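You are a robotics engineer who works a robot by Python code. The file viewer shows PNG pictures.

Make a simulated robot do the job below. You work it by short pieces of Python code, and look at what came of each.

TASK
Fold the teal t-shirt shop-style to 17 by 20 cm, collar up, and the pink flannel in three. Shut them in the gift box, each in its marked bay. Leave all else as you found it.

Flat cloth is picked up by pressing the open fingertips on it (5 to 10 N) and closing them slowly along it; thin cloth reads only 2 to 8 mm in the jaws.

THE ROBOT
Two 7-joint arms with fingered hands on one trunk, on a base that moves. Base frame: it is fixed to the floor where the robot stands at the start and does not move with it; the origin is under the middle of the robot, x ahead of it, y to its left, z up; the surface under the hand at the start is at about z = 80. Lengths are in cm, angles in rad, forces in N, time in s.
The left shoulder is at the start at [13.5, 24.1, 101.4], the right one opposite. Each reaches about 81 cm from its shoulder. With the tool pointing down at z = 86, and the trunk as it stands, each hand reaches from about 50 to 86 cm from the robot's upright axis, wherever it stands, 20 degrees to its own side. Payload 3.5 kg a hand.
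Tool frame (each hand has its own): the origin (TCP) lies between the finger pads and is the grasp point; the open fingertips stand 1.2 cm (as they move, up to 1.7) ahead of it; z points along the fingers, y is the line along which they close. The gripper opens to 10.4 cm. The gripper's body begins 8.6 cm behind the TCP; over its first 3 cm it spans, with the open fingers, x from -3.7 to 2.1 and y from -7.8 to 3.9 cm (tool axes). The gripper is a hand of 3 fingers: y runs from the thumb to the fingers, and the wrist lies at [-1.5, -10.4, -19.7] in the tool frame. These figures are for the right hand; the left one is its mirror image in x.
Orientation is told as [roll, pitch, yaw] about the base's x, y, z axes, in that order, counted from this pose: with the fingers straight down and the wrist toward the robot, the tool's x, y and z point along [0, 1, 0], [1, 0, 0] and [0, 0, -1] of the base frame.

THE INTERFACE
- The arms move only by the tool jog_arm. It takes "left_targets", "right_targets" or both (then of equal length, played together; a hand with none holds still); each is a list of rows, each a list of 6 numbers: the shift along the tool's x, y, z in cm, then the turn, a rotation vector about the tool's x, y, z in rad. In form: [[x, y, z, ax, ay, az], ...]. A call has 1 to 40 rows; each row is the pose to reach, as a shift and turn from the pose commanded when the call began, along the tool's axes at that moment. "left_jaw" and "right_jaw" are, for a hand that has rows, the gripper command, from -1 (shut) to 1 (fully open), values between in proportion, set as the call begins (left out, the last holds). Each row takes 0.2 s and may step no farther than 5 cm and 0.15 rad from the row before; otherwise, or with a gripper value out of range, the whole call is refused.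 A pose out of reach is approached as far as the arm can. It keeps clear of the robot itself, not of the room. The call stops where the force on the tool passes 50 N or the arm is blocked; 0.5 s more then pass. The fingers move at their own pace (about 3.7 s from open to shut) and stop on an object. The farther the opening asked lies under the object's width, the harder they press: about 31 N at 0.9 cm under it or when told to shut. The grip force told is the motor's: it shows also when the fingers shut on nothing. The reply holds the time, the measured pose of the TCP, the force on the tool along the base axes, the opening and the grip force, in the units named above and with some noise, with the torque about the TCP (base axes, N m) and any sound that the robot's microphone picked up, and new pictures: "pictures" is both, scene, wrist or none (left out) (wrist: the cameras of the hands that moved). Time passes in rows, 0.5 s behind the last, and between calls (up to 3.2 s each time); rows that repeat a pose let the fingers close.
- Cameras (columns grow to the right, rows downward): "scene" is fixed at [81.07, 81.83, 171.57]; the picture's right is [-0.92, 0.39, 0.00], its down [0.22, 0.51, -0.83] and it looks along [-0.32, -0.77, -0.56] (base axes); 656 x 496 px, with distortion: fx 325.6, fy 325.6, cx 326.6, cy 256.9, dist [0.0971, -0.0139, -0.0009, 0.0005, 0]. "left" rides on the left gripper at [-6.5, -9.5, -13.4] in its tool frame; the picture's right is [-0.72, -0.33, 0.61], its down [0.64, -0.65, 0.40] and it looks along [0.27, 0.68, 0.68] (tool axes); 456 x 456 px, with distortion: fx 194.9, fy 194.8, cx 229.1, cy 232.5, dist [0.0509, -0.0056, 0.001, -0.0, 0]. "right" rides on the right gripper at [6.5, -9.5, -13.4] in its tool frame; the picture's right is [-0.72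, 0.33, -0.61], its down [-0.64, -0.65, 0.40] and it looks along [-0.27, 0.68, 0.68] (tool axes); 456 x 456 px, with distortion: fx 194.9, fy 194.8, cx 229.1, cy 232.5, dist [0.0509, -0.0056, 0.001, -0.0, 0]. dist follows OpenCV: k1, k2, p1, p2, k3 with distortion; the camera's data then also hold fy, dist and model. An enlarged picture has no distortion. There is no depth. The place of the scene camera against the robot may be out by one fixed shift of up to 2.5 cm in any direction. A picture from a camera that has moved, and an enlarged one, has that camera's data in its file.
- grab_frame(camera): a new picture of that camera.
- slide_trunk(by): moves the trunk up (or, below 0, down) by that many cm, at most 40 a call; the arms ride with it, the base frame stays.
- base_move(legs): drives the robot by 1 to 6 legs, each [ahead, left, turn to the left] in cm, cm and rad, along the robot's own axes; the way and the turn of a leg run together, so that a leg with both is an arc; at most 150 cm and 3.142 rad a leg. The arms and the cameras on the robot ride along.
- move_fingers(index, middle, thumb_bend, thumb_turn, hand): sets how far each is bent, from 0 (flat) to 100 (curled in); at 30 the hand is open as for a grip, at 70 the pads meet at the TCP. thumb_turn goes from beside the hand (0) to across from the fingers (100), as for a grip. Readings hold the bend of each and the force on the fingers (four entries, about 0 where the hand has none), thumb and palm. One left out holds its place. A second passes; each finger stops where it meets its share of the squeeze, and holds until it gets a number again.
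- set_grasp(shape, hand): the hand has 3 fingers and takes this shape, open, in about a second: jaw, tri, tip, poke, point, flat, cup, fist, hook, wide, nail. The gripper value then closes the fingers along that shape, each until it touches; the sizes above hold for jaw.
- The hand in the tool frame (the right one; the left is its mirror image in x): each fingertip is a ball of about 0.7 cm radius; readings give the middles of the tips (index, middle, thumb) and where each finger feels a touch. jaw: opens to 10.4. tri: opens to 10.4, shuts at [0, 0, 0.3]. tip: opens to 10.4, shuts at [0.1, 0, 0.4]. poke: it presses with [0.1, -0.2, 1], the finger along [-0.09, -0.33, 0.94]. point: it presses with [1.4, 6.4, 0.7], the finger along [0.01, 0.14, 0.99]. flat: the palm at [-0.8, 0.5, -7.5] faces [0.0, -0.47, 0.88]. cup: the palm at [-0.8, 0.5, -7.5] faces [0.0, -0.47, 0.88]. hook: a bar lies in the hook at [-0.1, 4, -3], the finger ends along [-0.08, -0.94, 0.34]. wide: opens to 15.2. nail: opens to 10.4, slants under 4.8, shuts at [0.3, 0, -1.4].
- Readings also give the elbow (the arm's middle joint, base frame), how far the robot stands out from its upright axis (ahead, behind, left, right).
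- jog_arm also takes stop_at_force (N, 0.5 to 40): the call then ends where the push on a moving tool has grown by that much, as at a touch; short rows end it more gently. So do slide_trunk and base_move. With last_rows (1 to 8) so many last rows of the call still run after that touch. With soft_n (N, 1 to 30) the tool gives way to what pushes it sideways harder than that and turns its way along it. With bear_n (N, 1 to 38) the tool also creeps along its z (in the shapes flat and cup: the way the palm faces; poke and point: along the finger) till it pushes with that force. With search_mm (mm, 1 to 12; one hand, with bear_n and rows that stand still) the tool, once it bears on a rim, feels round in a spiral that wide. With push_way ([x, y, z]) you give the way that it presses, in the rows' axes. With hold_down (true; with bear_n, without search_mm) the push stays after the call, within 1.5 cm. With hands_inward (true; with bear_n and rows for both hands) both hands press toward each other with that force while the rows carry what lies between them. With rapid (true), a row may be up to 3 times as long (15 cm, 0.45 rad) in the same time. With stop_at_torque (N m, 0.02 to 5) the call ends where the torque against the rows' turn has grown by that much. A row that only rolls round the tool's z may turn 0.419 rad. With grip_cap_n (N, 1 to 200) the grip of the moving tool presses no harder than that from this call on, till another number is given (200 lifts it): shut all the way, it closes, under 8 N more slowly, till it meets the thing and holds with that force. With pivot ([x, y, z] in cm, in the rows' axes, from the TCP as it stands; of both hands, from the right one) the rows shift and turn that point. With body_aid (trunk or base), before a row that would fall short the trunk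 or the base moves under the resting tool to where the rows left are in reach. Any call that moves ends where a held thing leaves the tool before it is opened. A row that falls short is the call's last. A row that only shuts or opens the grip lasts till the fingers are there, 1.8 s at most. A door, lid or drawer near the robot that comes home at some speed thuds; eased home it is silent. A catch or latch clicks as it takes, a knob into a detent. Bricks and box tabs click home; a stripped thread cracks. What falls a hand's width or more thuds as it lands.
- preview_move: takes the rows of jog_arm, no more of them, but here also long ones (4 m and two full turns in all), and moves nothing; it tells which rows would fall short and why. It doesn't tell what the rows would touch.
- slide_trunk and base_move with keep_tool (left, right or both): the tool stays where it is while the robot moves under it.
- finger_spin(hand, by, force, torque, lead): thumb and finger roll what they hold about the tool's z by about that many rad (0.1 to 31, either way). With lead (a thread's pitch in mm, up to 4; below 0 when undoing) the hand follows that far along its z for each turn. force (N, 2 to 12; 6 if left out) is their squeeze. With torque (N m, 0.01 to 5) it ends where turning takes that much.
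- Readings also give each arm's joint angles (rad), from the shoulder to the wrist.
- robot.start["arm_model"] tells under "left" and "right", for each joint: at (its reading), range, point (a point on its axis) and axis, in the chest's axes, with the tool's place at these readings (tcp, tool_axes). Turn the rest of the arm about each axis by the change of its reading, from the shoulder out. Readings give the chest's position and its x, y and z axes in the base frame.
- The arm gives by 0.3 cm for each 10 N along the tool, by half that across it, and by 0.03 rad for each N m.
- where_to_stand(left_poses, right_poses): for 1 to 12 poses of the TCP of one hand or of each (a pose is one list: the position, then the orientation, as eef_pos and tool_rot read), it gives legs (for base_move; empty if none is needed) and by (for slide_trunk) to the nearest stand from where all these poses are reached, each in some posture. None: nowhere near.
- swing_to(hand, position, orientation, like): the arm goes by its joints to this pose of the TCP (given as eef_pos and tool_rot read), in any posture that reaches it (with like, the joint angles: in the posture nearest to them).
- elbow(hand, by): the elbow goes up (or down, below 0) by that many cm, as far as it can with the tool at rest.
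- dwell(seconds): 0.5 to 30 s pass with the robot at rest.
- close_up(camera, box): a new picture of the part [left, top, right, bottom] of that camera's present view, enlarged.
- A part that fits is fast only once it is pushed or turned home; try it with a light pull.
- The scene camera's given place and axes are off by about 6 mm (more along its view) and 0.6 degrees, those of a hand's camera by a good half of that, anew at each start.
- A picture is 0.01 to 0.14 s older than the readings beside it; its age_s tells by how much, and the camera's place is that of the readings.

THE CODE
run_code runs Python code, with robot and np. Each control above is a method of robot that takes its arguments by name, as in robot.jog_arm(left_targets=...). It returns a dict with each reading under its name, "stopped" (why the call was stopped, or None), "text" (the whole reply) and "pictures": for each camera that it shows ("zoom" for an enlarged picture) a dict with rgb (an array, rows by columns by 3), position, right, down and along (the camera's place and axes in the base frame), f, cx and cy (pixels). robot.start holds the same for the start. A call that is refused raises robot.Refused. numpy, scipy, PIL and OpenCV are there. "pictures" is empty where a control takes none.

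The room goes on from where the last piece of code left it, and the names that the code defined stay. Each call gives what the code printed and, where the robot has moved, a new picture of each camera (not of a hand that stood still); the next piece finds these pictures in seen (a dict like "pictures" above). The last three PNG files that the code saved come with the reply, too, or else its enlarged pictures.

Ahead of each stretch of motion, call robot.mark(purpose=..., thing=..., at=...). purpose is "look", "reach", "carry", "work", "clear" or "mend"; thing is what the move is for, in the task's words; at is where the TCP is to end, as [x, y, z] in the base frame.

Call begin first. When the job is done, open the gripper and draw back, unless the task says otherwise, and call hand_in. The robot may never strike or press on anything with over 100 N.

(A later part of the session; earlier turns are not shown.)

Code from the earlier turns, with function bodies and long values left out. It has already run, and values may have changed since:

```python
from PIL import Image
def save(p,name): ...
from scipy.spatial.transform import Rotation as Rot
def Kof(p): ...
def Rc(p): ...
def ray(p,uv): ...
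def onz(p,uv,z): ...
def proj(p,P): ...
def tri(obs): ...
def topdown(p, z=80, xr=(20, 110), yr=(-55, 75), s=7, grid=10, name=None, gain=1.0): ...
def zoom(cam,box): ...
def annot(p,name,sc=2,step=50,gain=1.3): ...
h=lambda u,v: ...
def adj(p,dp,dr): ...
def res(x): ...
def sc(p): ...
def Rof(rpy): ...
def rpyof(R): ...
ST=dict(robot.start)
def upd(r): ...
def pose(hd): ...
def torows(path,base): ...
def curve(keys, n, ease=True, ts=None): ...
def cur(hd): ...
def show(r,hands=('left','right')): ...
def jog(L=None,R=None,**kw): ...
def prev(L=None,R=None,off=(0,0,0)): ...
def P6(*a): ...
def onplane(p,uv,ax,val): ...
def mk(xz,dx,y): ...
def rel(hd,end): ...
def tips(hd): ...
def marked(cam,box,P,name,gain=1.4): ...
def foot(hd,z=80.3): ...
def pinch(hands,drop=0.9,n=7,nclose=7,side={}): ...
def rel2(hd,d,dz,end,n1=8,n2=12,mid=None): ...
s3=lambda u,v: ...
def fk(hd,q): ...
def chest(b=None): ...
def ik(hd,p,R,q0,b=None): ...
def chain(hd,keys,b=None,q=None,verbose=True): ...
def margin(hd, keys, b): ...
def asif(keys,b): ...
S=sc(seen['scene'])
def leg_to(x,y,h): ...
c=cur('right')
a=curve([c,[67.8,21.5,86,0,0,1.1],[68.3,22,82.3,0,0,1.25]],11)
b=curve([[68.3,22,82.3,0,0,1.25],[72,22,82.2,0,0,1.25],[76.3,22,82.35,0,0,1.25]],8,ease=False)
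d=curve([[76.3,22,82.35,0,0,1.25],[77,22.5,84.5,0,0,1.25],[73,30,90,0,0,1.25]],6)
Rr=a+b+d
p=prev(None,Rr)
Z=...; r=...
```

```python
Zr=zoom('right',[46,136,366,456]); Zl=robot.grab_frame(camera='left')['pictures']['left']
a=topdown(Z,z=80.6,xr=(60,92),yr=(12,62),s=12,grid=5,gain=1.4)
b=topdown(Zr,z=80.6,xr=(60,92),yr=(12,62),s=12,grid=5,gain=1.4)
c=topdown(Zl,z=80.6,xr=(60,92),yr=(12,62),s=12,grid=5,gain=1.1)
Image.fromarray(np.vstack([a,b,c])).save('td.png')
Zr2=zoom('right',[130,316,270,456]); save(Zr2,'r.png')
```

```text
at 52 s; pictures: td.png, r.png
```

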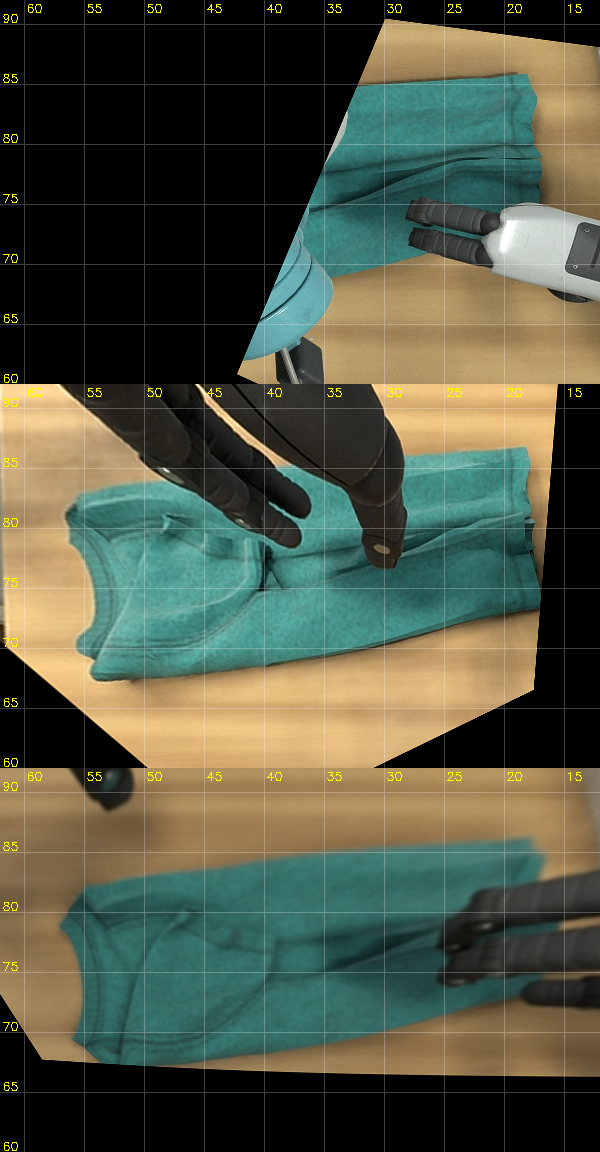

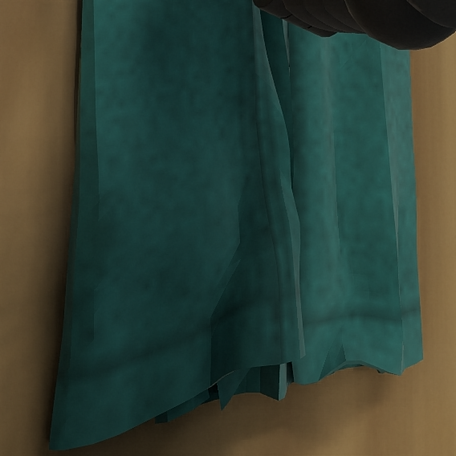

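```python
robot.mark(purpose='mend',thing='teal t-shirt',at=[79,22,81.7])
Rr=curve([cur('right'),[78,23.5,87,0,0,.35],[79,22,82.9,0,0,.1]],11)
r=jog(None,Rr,right_jaw=0)
Zr=marked('right',[120,170,320,370],foot('right',80.7),'r.png'); print(tips('right'))
```

```text
t 54.8 stopped None
  right [79.07 22.07 82.84] [-0.004 -0.002  0.103] F [ 0.  -0.7  0.3] w 5.0 g 0.0 ff [0.0, 0.1, 0.1, 0.1, 0.0, 0.0]
[[82.303 22.996 82.504]
 [82.399 21.287 82.451]
 [75.7   21.711 82.573]]
at 55 s; pictures: scene, right, r.png
```

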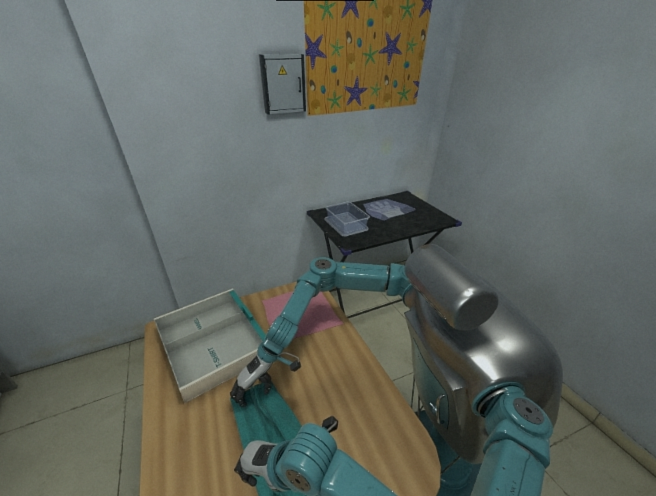

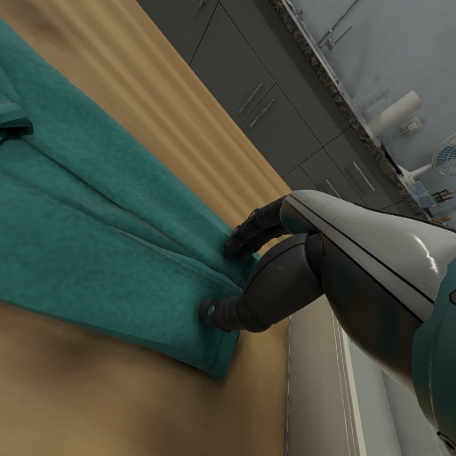

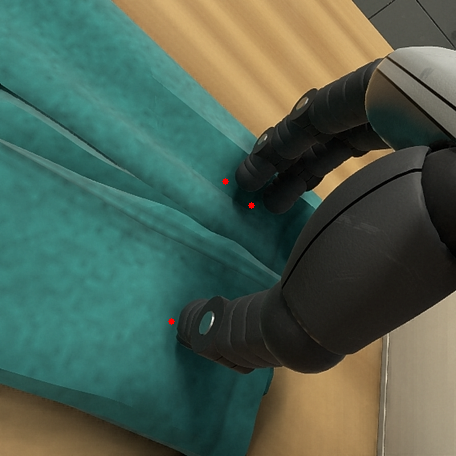

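```python
robot.mark(purpose='mend',thing='teal t-shirt',at=[73.6,21.5,81.7])
rows=[[0,-1.1*min(1,k/2),z,0,0,0] for k,z in zip((1,2,3,4,5),(.1,.4,.8,.9,.9))]
r=upd(robot.jog_arm(right_targets=rows,bear_n=4)); show(r,['right'])
rows=[[0.25*min(1,k/7.5),-4.3*min(1,k/7.5),0,0,0,0] for k in range(1,9)]
r=upd(robot.jog_arm(right_targets=rows,bear_n=4,right_jaw=0.78)); show(r,['right'])
Z=sc(zoom('scene',[220,350,340,440])); Zl=robot.grab_frame(camera='left')['pictures']['left']
a=topdown(Z,z=80.6,xr=(60,92),yr=(12,62),s=12,grid=5,gain=1.4)
b=topdown(r['pictures']['right'] if 'right' in r['pictures'] else robot.grab_frame(camera='right')['pictures']['right'],z=80.6,xr=(60,92),yr=(12,62),s=12,grid=5,gain=1.4)
c=topdown(Zl,z=80.6,xr=(60,92),yr=(12,62),s=12,grid=5,gain=1.1)
Image.fromarray(np.vstack([a,b,c])).save('td.png')
```

```text
t 56.4 stopped None
  right [77.99 21.95 81.54] [-0.002 -0.005  0.105] F [0.2 0.  4.7] w 5.18 g 0.1 ff [0.1, 0.0, 0.0, 0.0, 0.0, 0.0]
t 58.6 stopped None
  right [73.77 21.78 81.45] [ 0.    -0.014  0.105] F [1.4 0.6 5.4] w 8.57 g 0.0 ff [0.0, 0.0, 0.0, 0.0, 0.0, 0.0]
at 59 s; pictures: scene, right, td.png
```

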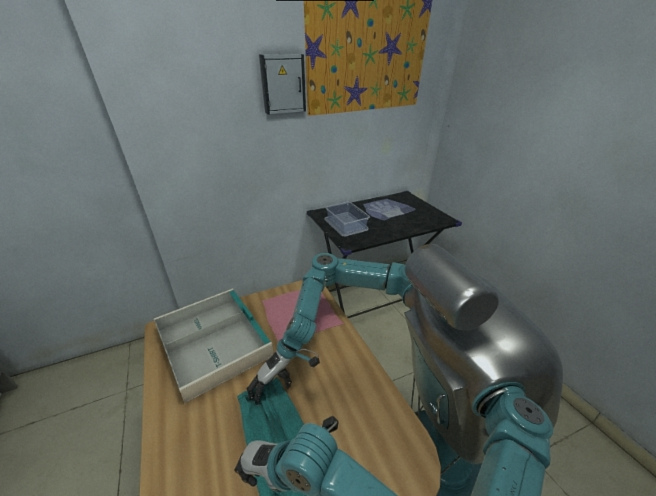

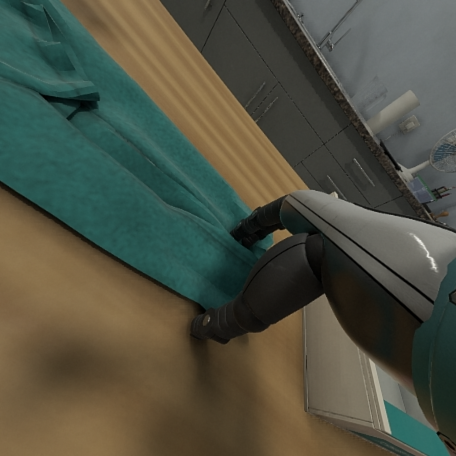

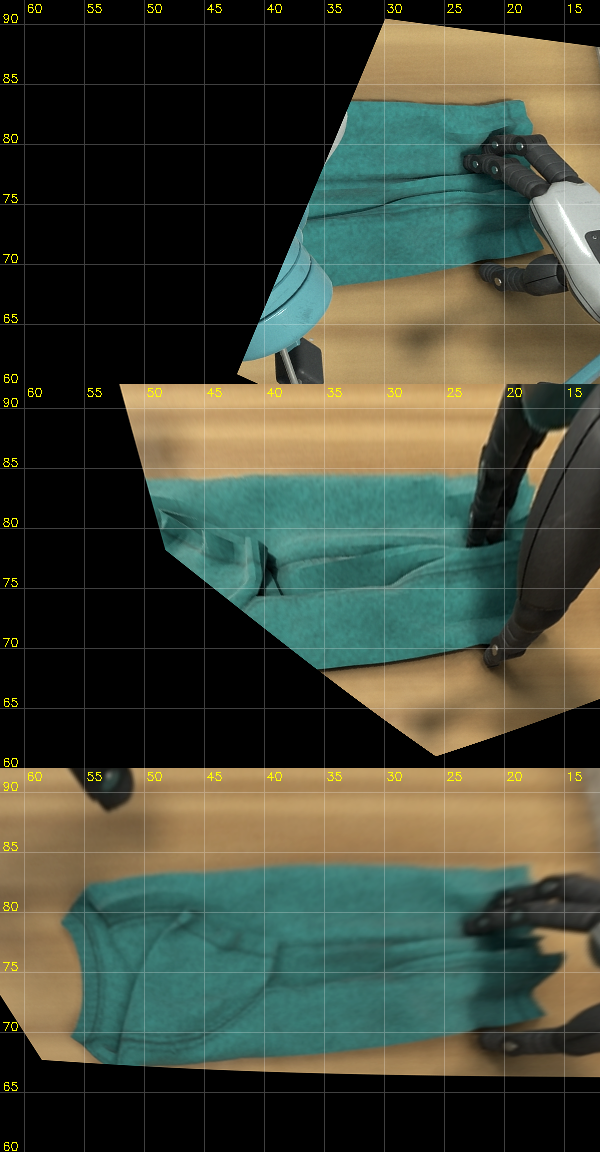

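```python
print(tips('right'),ST['right_fingertips'],ST['right_ft_torque'])
Z1=zoom('left',[320,70,456,206]); Z2=zoom('right',[140,180,300,340]); Z3=zoom('scene',[235,365,305,425])
```

```text
[[78.516 22.884 81.078]
 [79.414 21.229 81.098]
 [69.524 21.292 80.98 ]] [[0.6, 4.83, 0.44], [-1.14, 5.55, 0.43], [-0.04, -4.28, 0.41]] [-0.04, -0.25, -0.03]
at 59 s; pictures: 107_zoom.png, 108_zoom.png, 109_zoom.png
```

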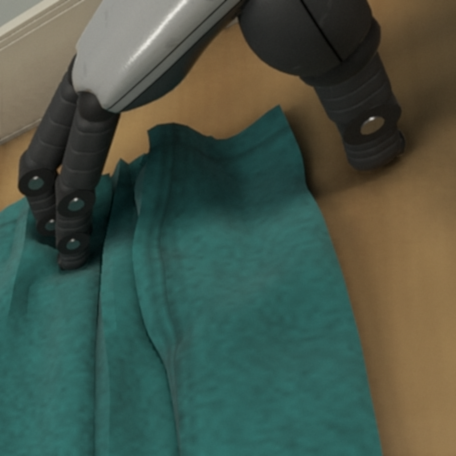

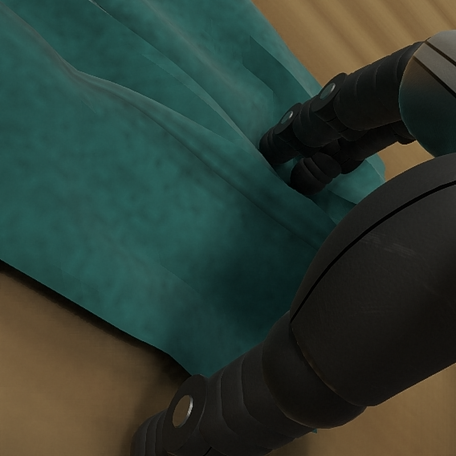

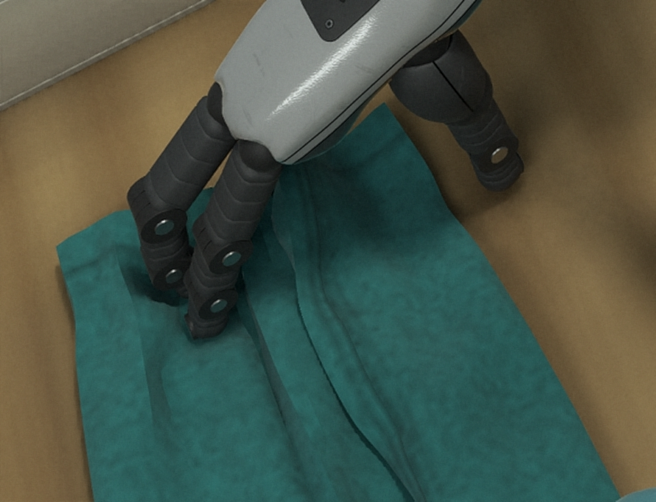

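```python
c=cur('right')
Rr=curve([c,c+[0,0,2.2,0,0,.03],[72.5,21.8,85,0,0,.7],[72.0,21.8,84.2,0,0,1.25],[72.0,21.8,82.7,0,0,1.35]],16,ts=[0,1,2.6,4,5])
L=curve([cur('left'),[81.3,36,91,0,0,-1.3],[81.3,25.5,85,0,-.03,-1.45],[81.3,24.0,82.7,0,-.03,-1.45]],16)
p=prev(L,Rr)
if 'every row' in p['text']:
    robot.mark(purpose='mend',thing='teal t-shirt',at=[72,21.8,82.7])
    r=jog(L,Rr,left_jaw=-.46,right_jaw=-.46)
    print(tips('left'),tips('right'))
    Zl=marked('left',[170,190,350,370],np.r_[foot('left',80.6),foot('right',80.6)],'l.png',1.1); Zr=marked('right',[120,190,300,370],np.r_[foot('left',80.6),foot('right',80.6)],'r.png')
```

```text
every row is in reach
left fingertips at the last pose, as now bent (base frame): [[81.0, 21.5, 82.3], [82.7, 21.7, 82.3], [81.0, 26.5, 82.3]]
right fingertips at the last pose, as now bent (base frame): [[72.5, 27.4, 82.1], [74.1, 26.9, 82.1], [70.6, 16.5, 82.1]]
Traceback (most recent call last):
  File "code37", line 8, in <module>
    r=jog(L,Rr,left_jaw=-.46,right_jaw=-.46)
  File "code8", line 34, in jog
    r=upd(robot.jog_arm(**kw)); show(r,[h for h,x in(('left',L),('right',R)) if x is not None]); return r
          ~~~~~~~~~~~~~^^^^^^
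Refused: row 7 steps farther than a row can; nothing moved
at 59 s; pictures: scene
```

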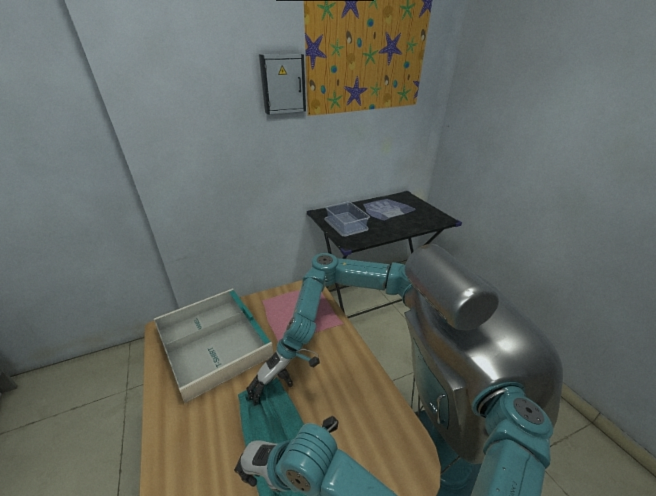

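```python
def maxstep(path,base):
    P=[base]+list(path)
    return max(np.linalg.norm(P[i+1][0]-P[i][0]) for i in range(len(path))),max(Rot.from_matrix(P[i][1].T@P[i+1][1]).magnitude() for i in range(len(path)))
Rr=curve([c,c+[0,0,2.2,0,0,.1],[72.5,21.8,85,0,0,.7],[72.0,21.8,84.2,0,0,1.22],[72.0,21.8,82.7,0,0,1.35]],18,ts=[0,.9,2.7,4.2,5.1],ease=False)
L=curve([cur('left'),[81.3,36,91,0,0,-1.3],[81.3,25.5,85,0,-.03,-1.45],[81.3,24.0,82.7,0,-.03,-1.45]],18)
print(maxstep(Rr,pose('right')),maxstep(L,pose('left')))
robot.mark(purpose='mend',thing='teal t-shirt',at=[72,21.8,82.7])
r=jog(L,Rr,left_jaw=-.46,right_jaw=-.46)
print(tips('left'),tips('right'))
Zl=marked('left',[170,190,350,370],np.r_[foot('left',80.6),foot('right',80.6)],'l.png',1.1); Zr=marked('right',[120,190,300,370],np.r_[foot('left',80.6),foot('right',80.6)],'r.png')
```

```text
(np.float64(0.8425754091945095), 0.11248131541743424) (np.float64(2.236897622337515), 0.057539719328316606)
t 63.6 stopped None
  left [81.37 24.01 82.65] [ 0.002 -0.031 -1.449] F [ 0.   0.3 -0.2] w 2.83 g 0.1 ff [0.0, 0.0, 0.0, 0.0, 0.0, 0.0]
  right [71.89 21.81 82.42] [0.012 0.002 1.346] F [0.1 0.  0.5] w 2.62 g 0.1 ff [0.1, 0.0, 0.0, 0.0, 0.0, 0.0]
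[[81.024 21.82  82.305]
 [82.676 21.991 82.289]
 [81.181 26.132 82.284]] [[71.657 23.955 81.984]
 [73.415 23.656 82.043]
 [71.346 19.585 82.075]]
at 64 s; pictures: scene, right, left, l.png, r.png
```

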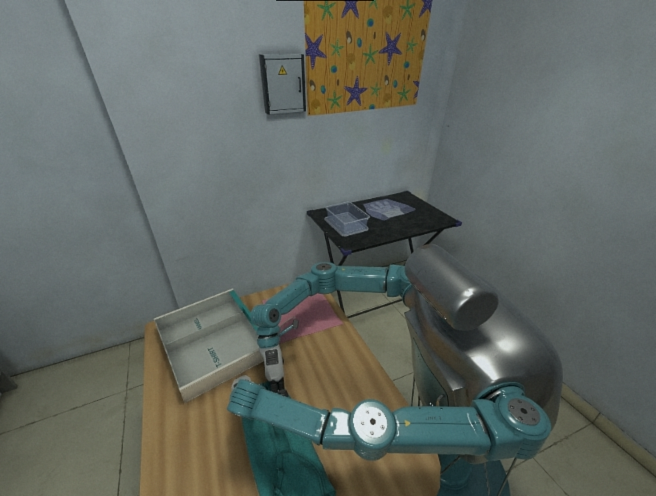

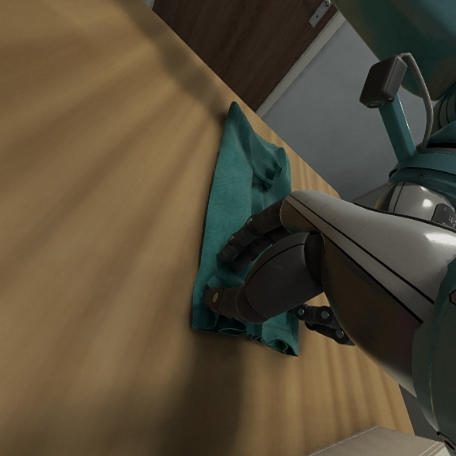

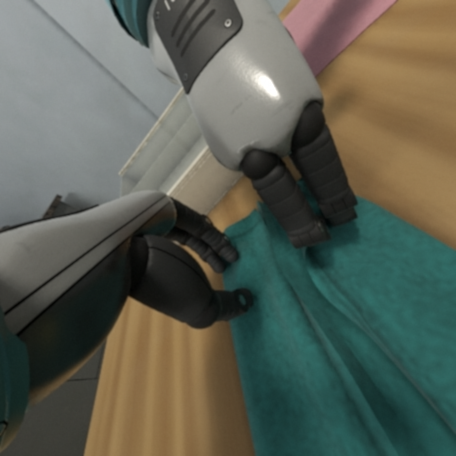

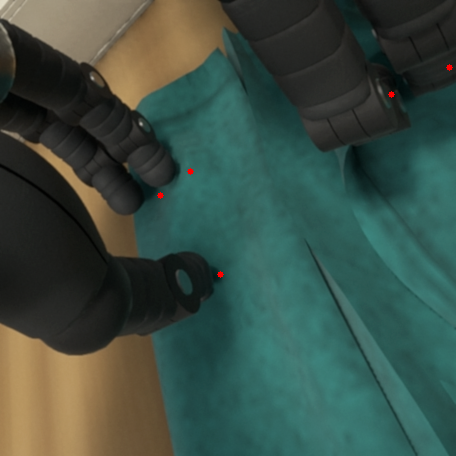

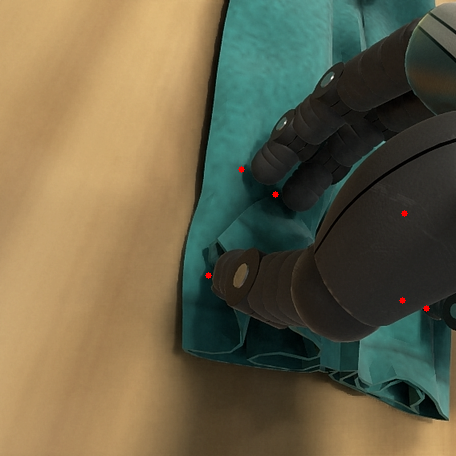

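```python
robot.mark(purpose='mend',thing='teal t-shirt',at=[67.8,21.8,81.6])
cl,cr=cur('left'),cur('right')
L=[P6(*(cl+[0,0,-z,0,0,0])) for z in (.4,.8,.9,.9,.9)]+[P6(*(cl+[0,0,-.9,0,0,0]))]*10
Rr=[P6(*(cr+[0,0,-z,0,0,0])) for z in (.3,.6,.65,.65,.65)]+[P6(*(cr+[-4.2*k/10,0,-.65,0,0,0])) for k in range(1,11)]
r=jog(L,Rr,bear_n=4); print(r['left_ft_torque'],r['right_ft_torque'])
Zl=zoom('left',[200,140,456,396]); Zr=zoom('right',[150,200,350,400])
b=topdown(r['pictures']['right'] if 'right' in r['pictures'] else robot.grab_frame(camera='right')['pictures']['right'],z=80.6,xr=(60,92),yr=(12,62),s=12,grid=5,gain=1.4)
c=topdown(robot.grab_frame(camera='left')['pictures']['left'],z=80.6,xr=(60,92),yr=(12,62),s=12,grid=5,gain=1.1)
Image.fromarray(np.vstack([b,c])).save('td.png'); save(Zr,'r.png'); save(Zl,'l.png')
```

```text
t 67.0 stopped None
  left [81.31 23.95 81.51] [ 0.003 -0.031 -1.449] F [0.5 0.  3.7] w 2.87 g 0.0 ff [0.1, 0.0, 0.0, 0.0, 0.0, 0.1]
  right [67.67 21.81 81.67] [0.009 0.    1.344] F [1.4 0.1 2.4] w 2.69 g 0.2 ff [0.0, 0.0, 0.1, 0.1, 0.1, 0.1]
[0.01, 0.07, -0.01] [0.05, 0.05, 0.03]
at 67 s; pictures: scene, right, left, td.png, r.png, l.png
```

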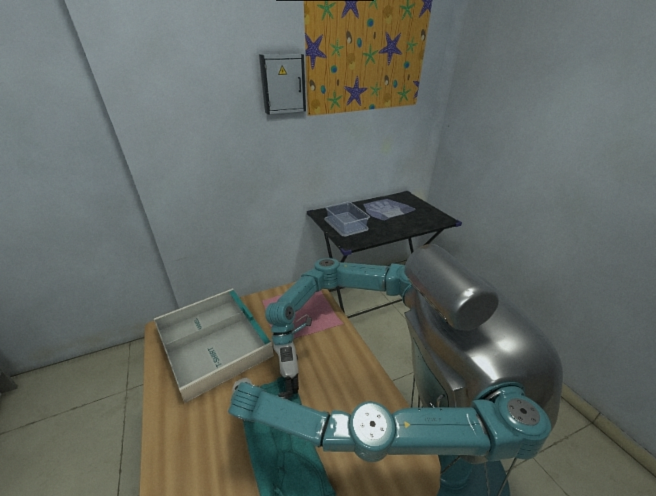

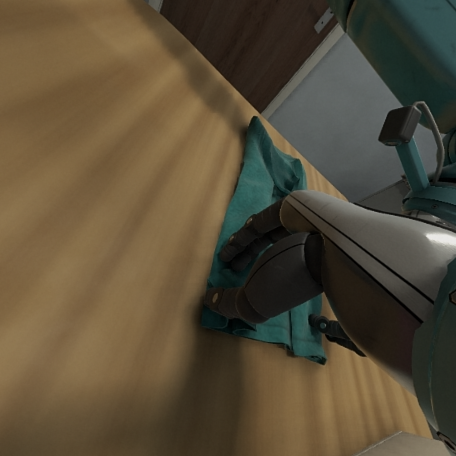

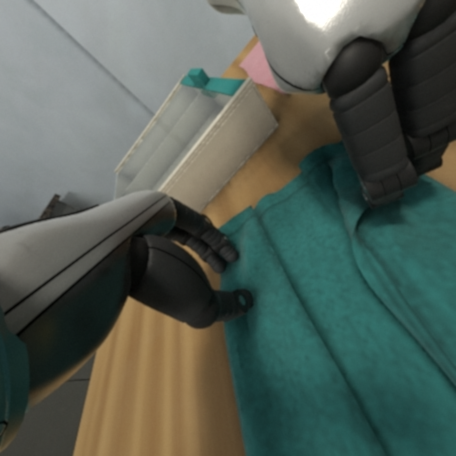

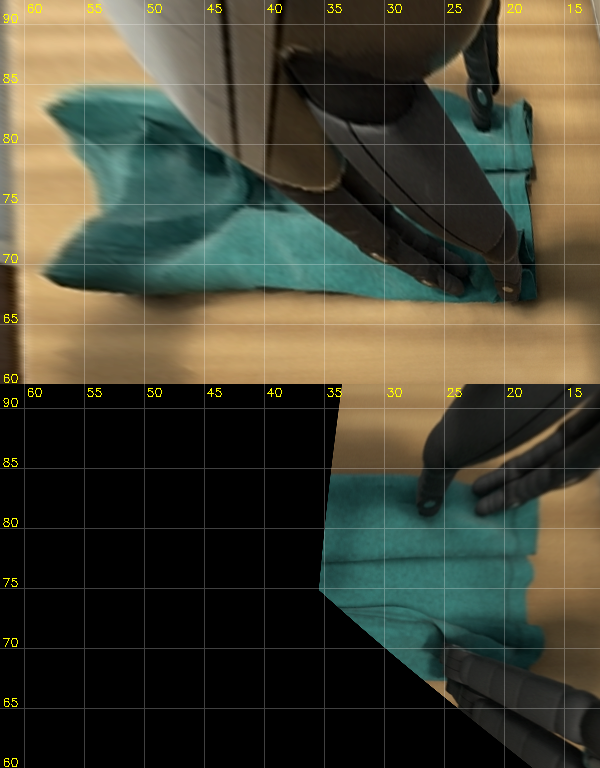

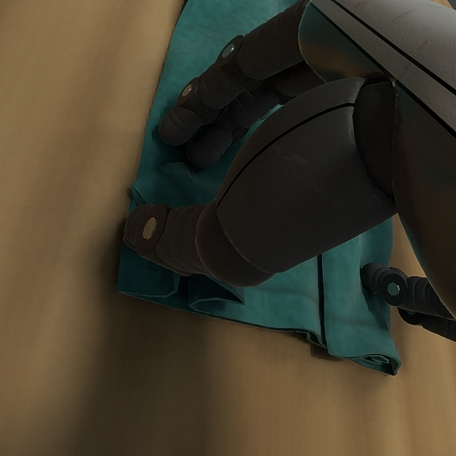

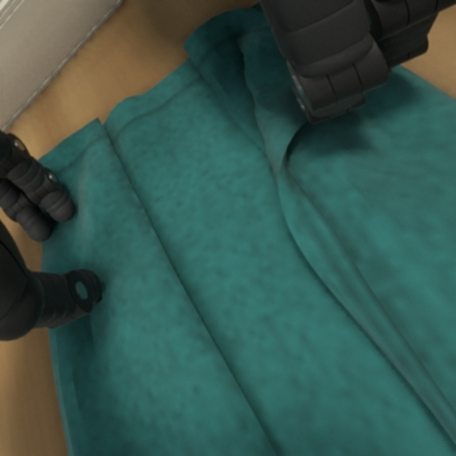

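```python
cl,cr=cur('left'),cur('right')
L=curve([cl,cl+[0,.3,3.5,0,0,0],[81,36,92,0,0,-1.45],[80,54,93,0,0,-1.45]],15)
Rr=curve([cr,cr+[0,.2,3.5,0,0,0],[68,32,91,0,0,1.3],[69,48,92,0,0,1.2]],15)
p=prev(L,Rr)
if 'every row' in p['text']:
    robot.mark(purpose='reach',thing='teal t-shirt',at=[80,54,93])
    r=jog(L,Rr)
    Z=sc(zoom('scene',[200,340,420,496])); Zl=zoom('left',[156,100,456,400]); Zr=zoom('right',[100,156,400,456])
    a=topdown(Z,z=80.6,xr=(60,92),yr=(12,62),s=12,grid=5,gain=1.4)
    b=topdown(Zr,z=80.6,xr=(60,92),yr=(12,62),s=12,grid=5,gain=1.4)
    c=topdown(Zl,z=80.6,xr=(60,92),yr=(12,62),s=12,grid=5,gain=1.1)
    Image.fromarray(np.vstack([a,b,c])).save('td.png'); save(Z,'z.png'); save(Zl,'l.png')
```

```text
every row is in reach
left fingertips at the last pose, as now bent (base frame): [[79.7, 51.9, 92.4], [81.4, 52.1, 92.4], [79.8, 56.2, 92.5]]
right fingertips at the last pose, as now bent (base frame): [[69.1, 50.2, 91.4], [70.8, 49.7, 91.3], [68.2, 46.0, 91.5]]
t 70.4 stopped None
  left [80.06 54.04 92.79] [-0.003  0.003 -1.457] F [ 0.1  0.3 -0.5] w 2.9 g 0.0 ff [0.0, 0.0, 0.1, 0.0, 0.0, 0.0]
  right [69.02 48.04 91.74] [0.005 0.005 1.203] F [ 0.3 -0.3 -0.1] w 2.73 g 0.0 ff [0.0, 0.0, 0.0, 0.1, 0.0, 0.0]
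at 70 s; pictures: scene, right, left, td.png, z.png, l.png
```

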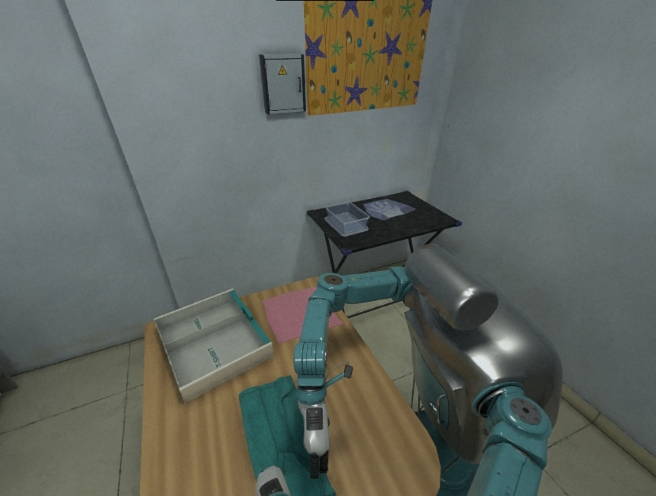

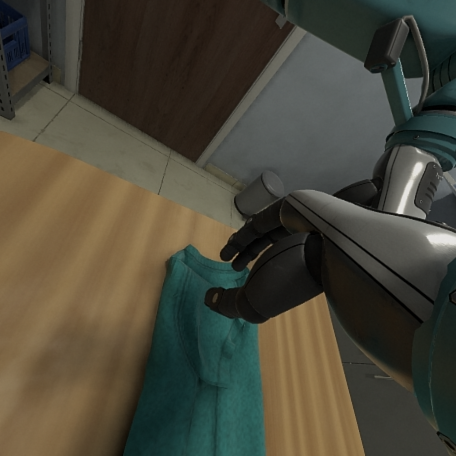

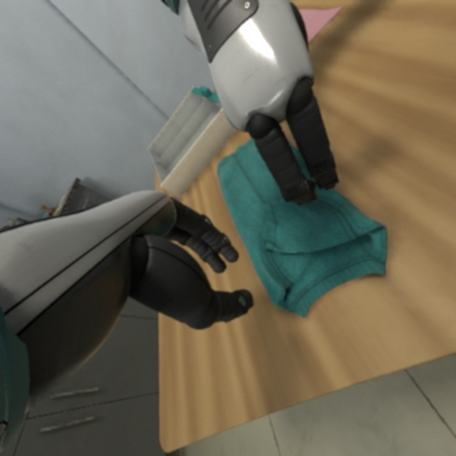

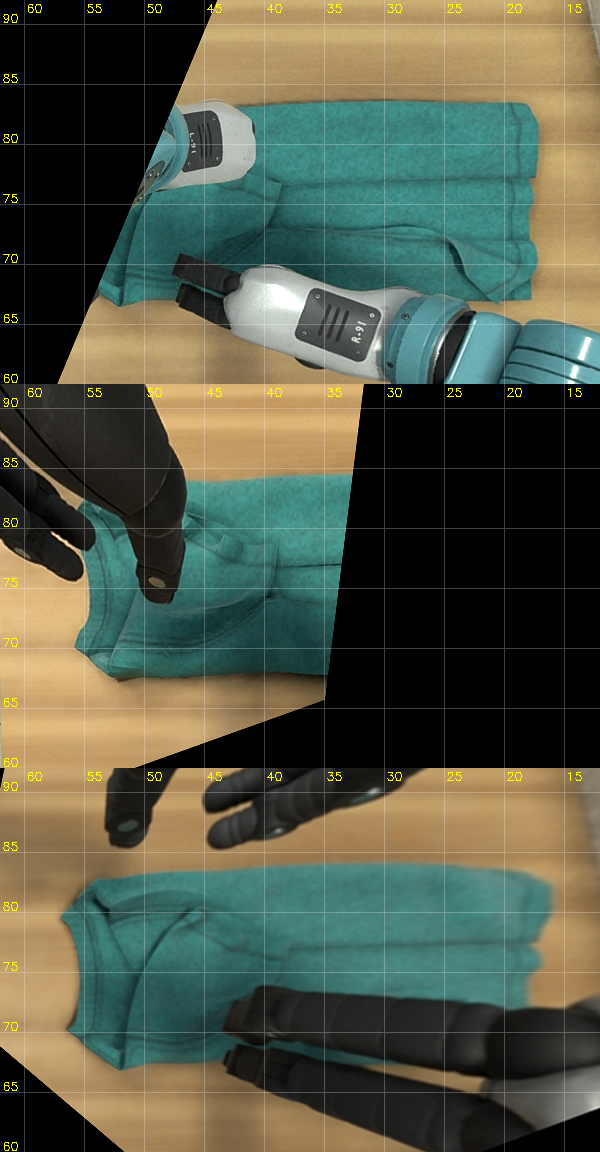

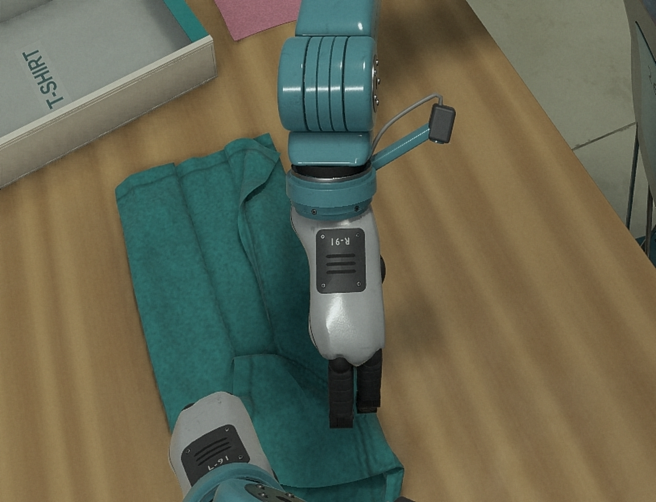

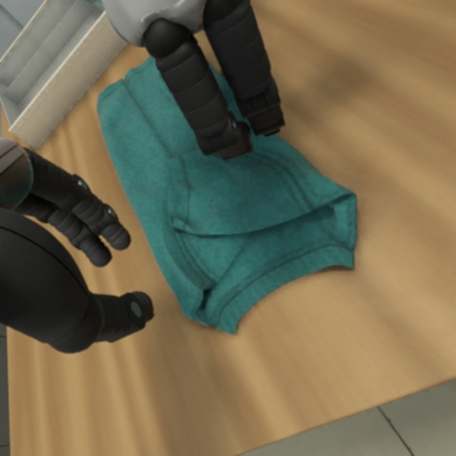

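```python
L=curve([cur('left'),[79.6,52.7,86,0,-.05,-1.48],[79.6,52.6,82.8,0,-.06,-1.5]],8)
Rr=curve([cur('right'),[70.2,51.5,86,0,.02,1.28],[70.3,51.8,82.8,0,.025,1.3]],8)
p=prev(L,Rr)
if 'every row' in p['text']:
    robot.mark(purpose='reach',thing='teal t-shirt',at=[79.6,52.6,81.4])
    r=jog(L,Rr,left_jaw=-.35,right_jaw=-.35); t0=(np.array(r['left_ft_torque']),np.array(r['right_ft_torque'])); print(t0)
    rows=[[0,0,z,0,0,0] for z in (.5,.9,1.05,1.05,1.05,1.05)]
    r=upd(robot.jog_arm(left_targets=rows,right_targets=rows,bear_n=8)); show(r); print(r['left_ft_torque'],r['right_ft_torque'])
    print(tips('left'),tips('right'))
    Zl=zoom('left',[190,170,390,370]); Zr=zoom('right',[140,190,300,350])
```

```text
every row is in reach
left fingertips at the last pose, as now bent (base frame): [[79.2, 50.4, 82.5], [80.9, 50.5, 82.5], [79.4, 54.7, 82.4]]
right fingertips at the last pose, as now bent (base frame): [[70.2, 53.9, 82.4], [71.9, 53.5, 82.4], [69.6, 49.6, 82.6]]
t 72.5 stopped None
  left [79.62 52.58 82.82] [ 0.005 -0.063 -1.492] F [ 0.2 -0.2  0.4] w 3.39 g 0.1 ff [0.1, 0.1, 0.1, 0.0, 0.0, 0.1]
  right [70.23 51.79 82.83] [0.    0.023 1.302] F [ 0.5 -0.3  0.2] w 3.18 g 0.0 ff [0.1, 0.1, 0.0, 0.0, 0.0, 0.0]
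(array([0.06, 0.02, 0.  ]), array([0.05, 0.08, 0.01]))
t 74.3 stopped None
  left [79.67 52.43 81.45] [ 0.01  -0.059 -1.492] F [0.9 2.3 9.4] w 3.33 g 0.1 ff [0.0, 0.1, 0.0, 0.0, 0.1, 0.0]
  right [70.24 51.77 81.47] [-0.002  0.021  1.3  ] F [ 0.3 -0.3  7.9] w 3.33 g 0.0 ff [0.0, 0.1, 0.0, 0.1, 0.0, 0.0]
[0.17, 0.01, 0.0] [-0.04, 0.06, -0.01]
[[79.262 49.892 81.211]
 [80.864 50.06  81.245]
 [79.449 54.889 81.013]] [[70.274 54.169 81.01 ]
 [71.948 53.808 80.981]
 [69.528 49.314 81.184]]
at 74 s; pictures: scene, right, left, 132_zoom.png, 133_zoom.png
```

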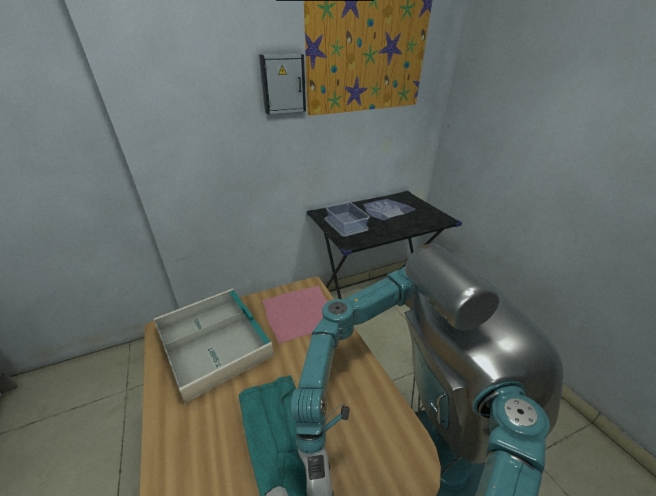

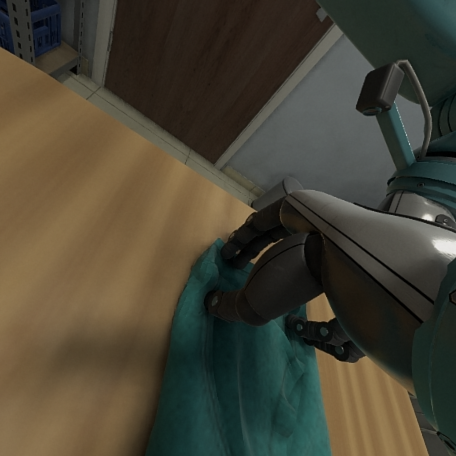

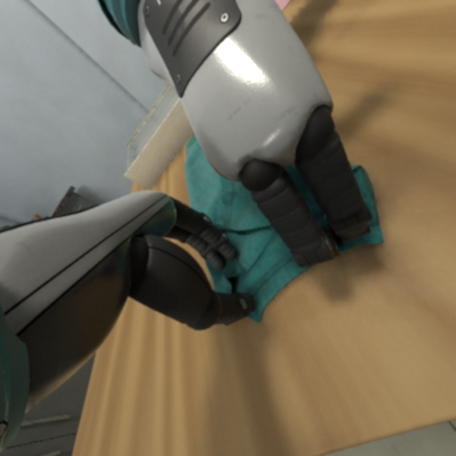

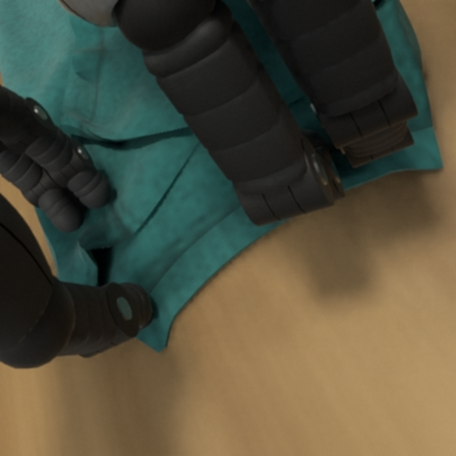

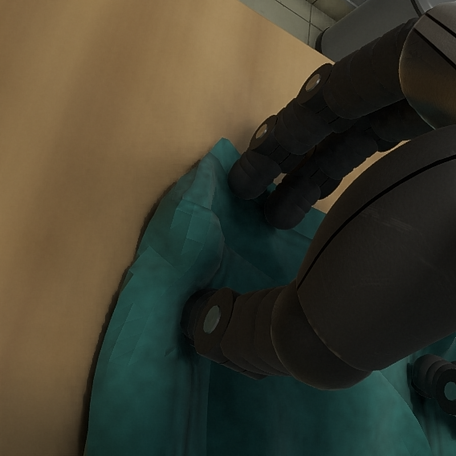

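```python
robot.mark(purpose='work',thing='teal t-shirt',at=[79.6,52.5,81.4])
rows=[[0]*6]*7
r=upd(robot.jog_arm(left_targets=rows,right_targets=rows,bear_n=8,left_jaw=-1,right_jaw=-1)); show(r); print(tips('left'),tips('right'))
Zl=zoom('left',[190,170,390,370]); Zr=zoom('right',[140,190,300,350]); Z=sc(zoom('scene',[200,340,420,496]))
```

```text
t 77.5 stopped None
  left [79.64 52.33 81.46] [ 0.005 -0.066 -1.492] F [-0.3  0.4  7.9] w 0.0 g 30.6 ff [0.0, 0.0, 0.0, 0.1, 0.0, 0.0]
  right [70.29 51.76 81.48] [-0.004  0.023  1.3  ] F [ 1.7 -0.3  7.5] w 0.0 g 30.7 ff [0.0, 0.0, 0.0, 0.1, 0.1, 0.1]
[[79.033 51.53  81.035]
 [80.8   51.749 81.319]
 [79.424 52.926 81.148]] [[69.717 51.973 81.136]
 [71.325 51.744 81.108]
 [69.958 50.557 81.129]]
at 78 s; pictures: scene, right, left, 136_zoom.png, 137_zoom.png, 138_zoom.png
```

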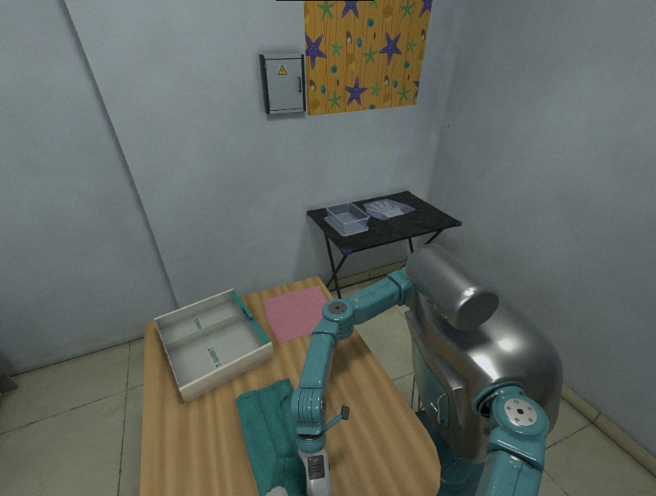

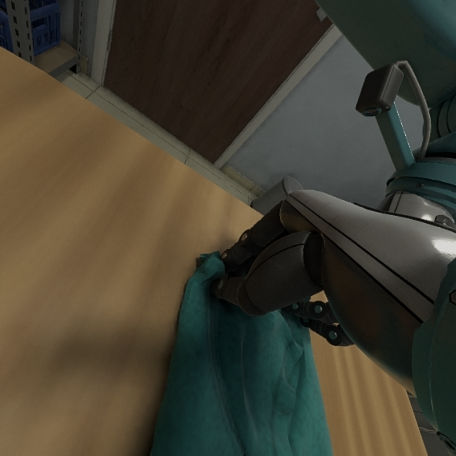

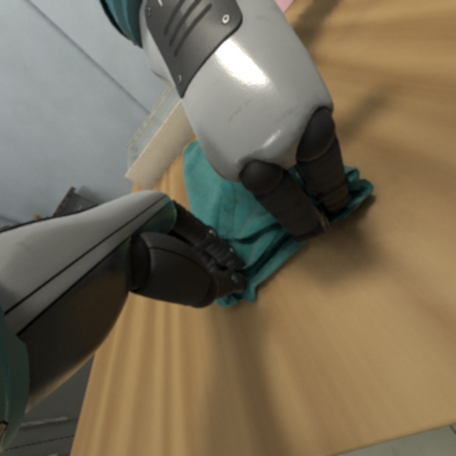

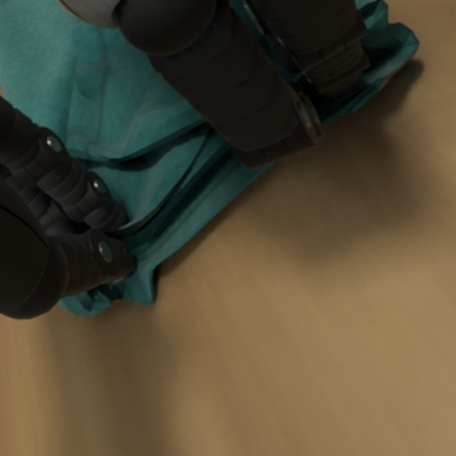

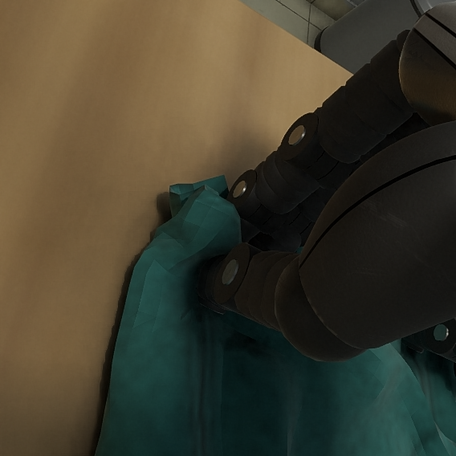

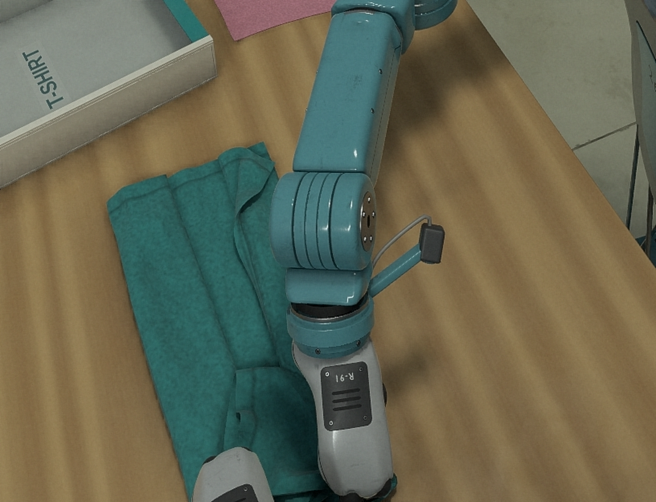

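```python
print('hem',onz(Z,[(108,203),(167,177),(220,153),(263,143)],80.7)); print('far',onz(Z,[(125,280),(150,380),(183,490)],80.5))
cl,cr=cur('left'),cur('right')
ts=[0,.9,2.3,3.7,4.6]
dk=[(0,-1.2,3.8),(.4,-13.5,8.2),(.8,-25.0,5.8),(1.0,-29.0,3.0)]
L=curve([cl]+[np.r_[cl[:3]+d,0,p,y] for d,p,y in zip(dk,(-.05,-.05,-.05,-.05),(-1.49,-1.47,-1.45,-1.45))],24,ts=ts)
dk=[(0,-1.2,3.8),(.4,-13.2,8.2),(.8,-24.4,5.8),(1.0,-28.2,3.0)]
Rr=curve([cr]+[np.r_[cr[:3]+d,0,0,y] for d,y in zip(dk,(1.32,1.42,1.52,1.55))],24,ts=ts)
p=prev(L,Rr)
if 'every row' in p['text']:
    robot.mark(purpose='work',thing='teal t-shirt',at=[80.6,23.3,84.5])
    r=jog(L,Rr)
    Zl=zoom('left',[190,170,456,436]); Zr=zoom('right',[120,150,340,370]); Z=sc(zoom('scene',[200,340,420,496]))
```

```text
hem [[84.235 19.535 80.7  ]
 [78.168 18.927 80.7  ]
 [72.441 18.28  80.7  ]
 [67.942 18.851 80.7  ]]
far [[84.154 27.931 80.5  ]
 [83.825 37.565 80.5  ]
 [83.117 46.71  80.5  ]]
every row is in reach
left fingertips at the last pose, as now bent (base frame): [[79.9, 22.7, 83.3], [81.7, 23.0, 83.6], [80.3, 24.1, 83.5]]
right fingertips at the last pose, as now bent (base frame): [[70.6, 23.6, 83.7], [72.2, 23.8, 83.7], [71.2, 22.2, 83.8]]
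t 82.8 stopped None
  left [80.54 23.51 83.79] [ 0.    -0.045 -1.452] F [-0.8  1.   0.3] w 0.0 g 31.0 ff [0.0, 0.1, 0.0, 0.0, 0.1, 0.0]
  right [71.27 23.53 84.08] [0.002 0.005 1.548] F [ 1.  -0.2  0.1] w 0.0 g 30.8 ff [0.0, 0.1, 0.0, 0.1, 0.0, 0.0]
at 83 s; pictures: scene, right, left, 142_zoom.png, 143_zoom.png, 144_zoom.png
```

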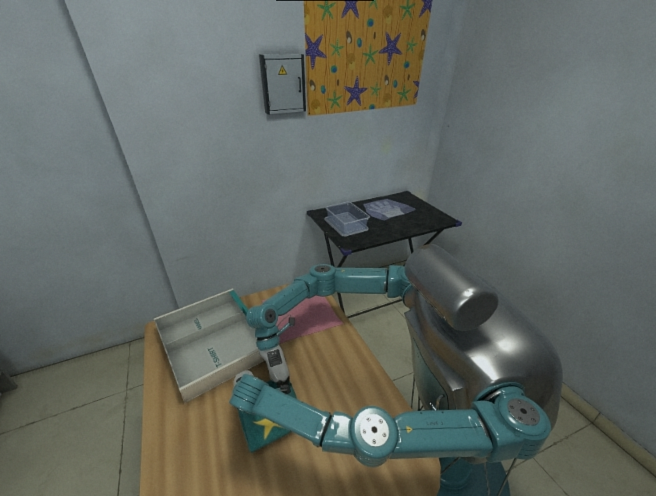

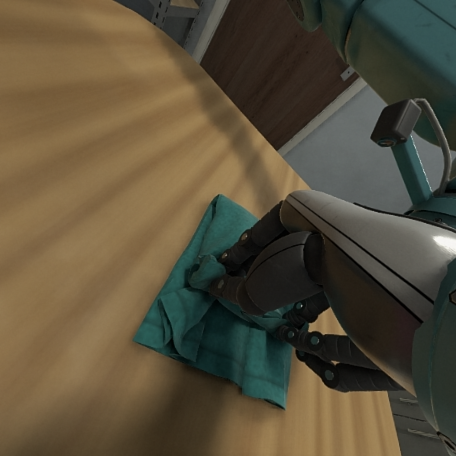

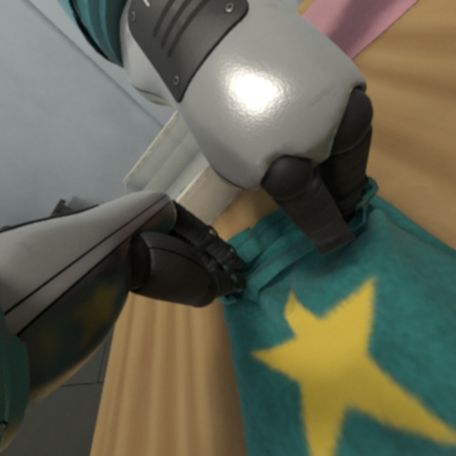

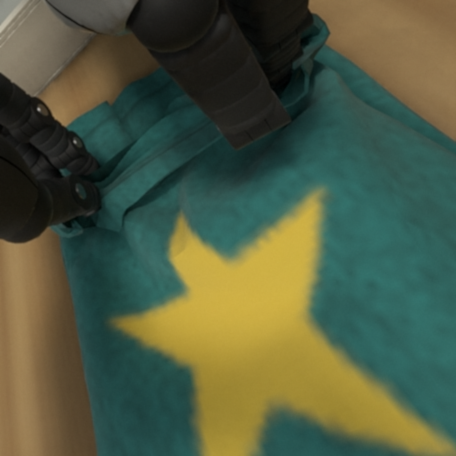

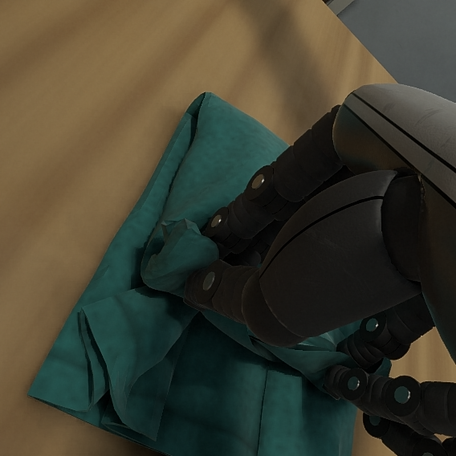

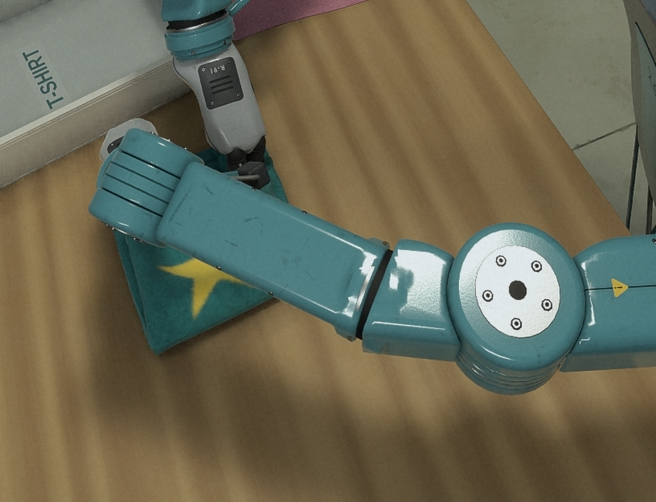

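```python
print('crease',onz(Z,[(158,353),(215,326),(275,298)],80.8))
print('right: hem near',onz(Zr,[(28,395)],80.3),'crease near',onz(Zr,[(207,93)],81.3))
print('hem far',onz(seen['right'],[(285,409)],80.5))
a=topdown(Z,z=81,xr=(60,92),yr=(10,45),s=14,grid=5,gain=1.4)
b=topdown(seen['right'],z=81,xr=(60,92),yr=(10,45),s=14,grid=5,gain=1.4)
c=topdown(seen['left'],z=81.5,xr=(60,92),yr=(10,45),s=14,grid=5,gain=1.1)
Image.fromarray(np.hstack([a,b,c])).save('td.png')
```

```text
crease [[82.71  35.775 80.8  ]
 [77.51  35.433 80.8  ]
 [71.794 35.093 80.8  ]]
right: hem near [[68.466 16.565 80.3  ]] crease near [[67.829 34.436 81.3  ]]
hem far [[84.785 17.768 80.5  ]]
at 83 s; pictures: td.png
```

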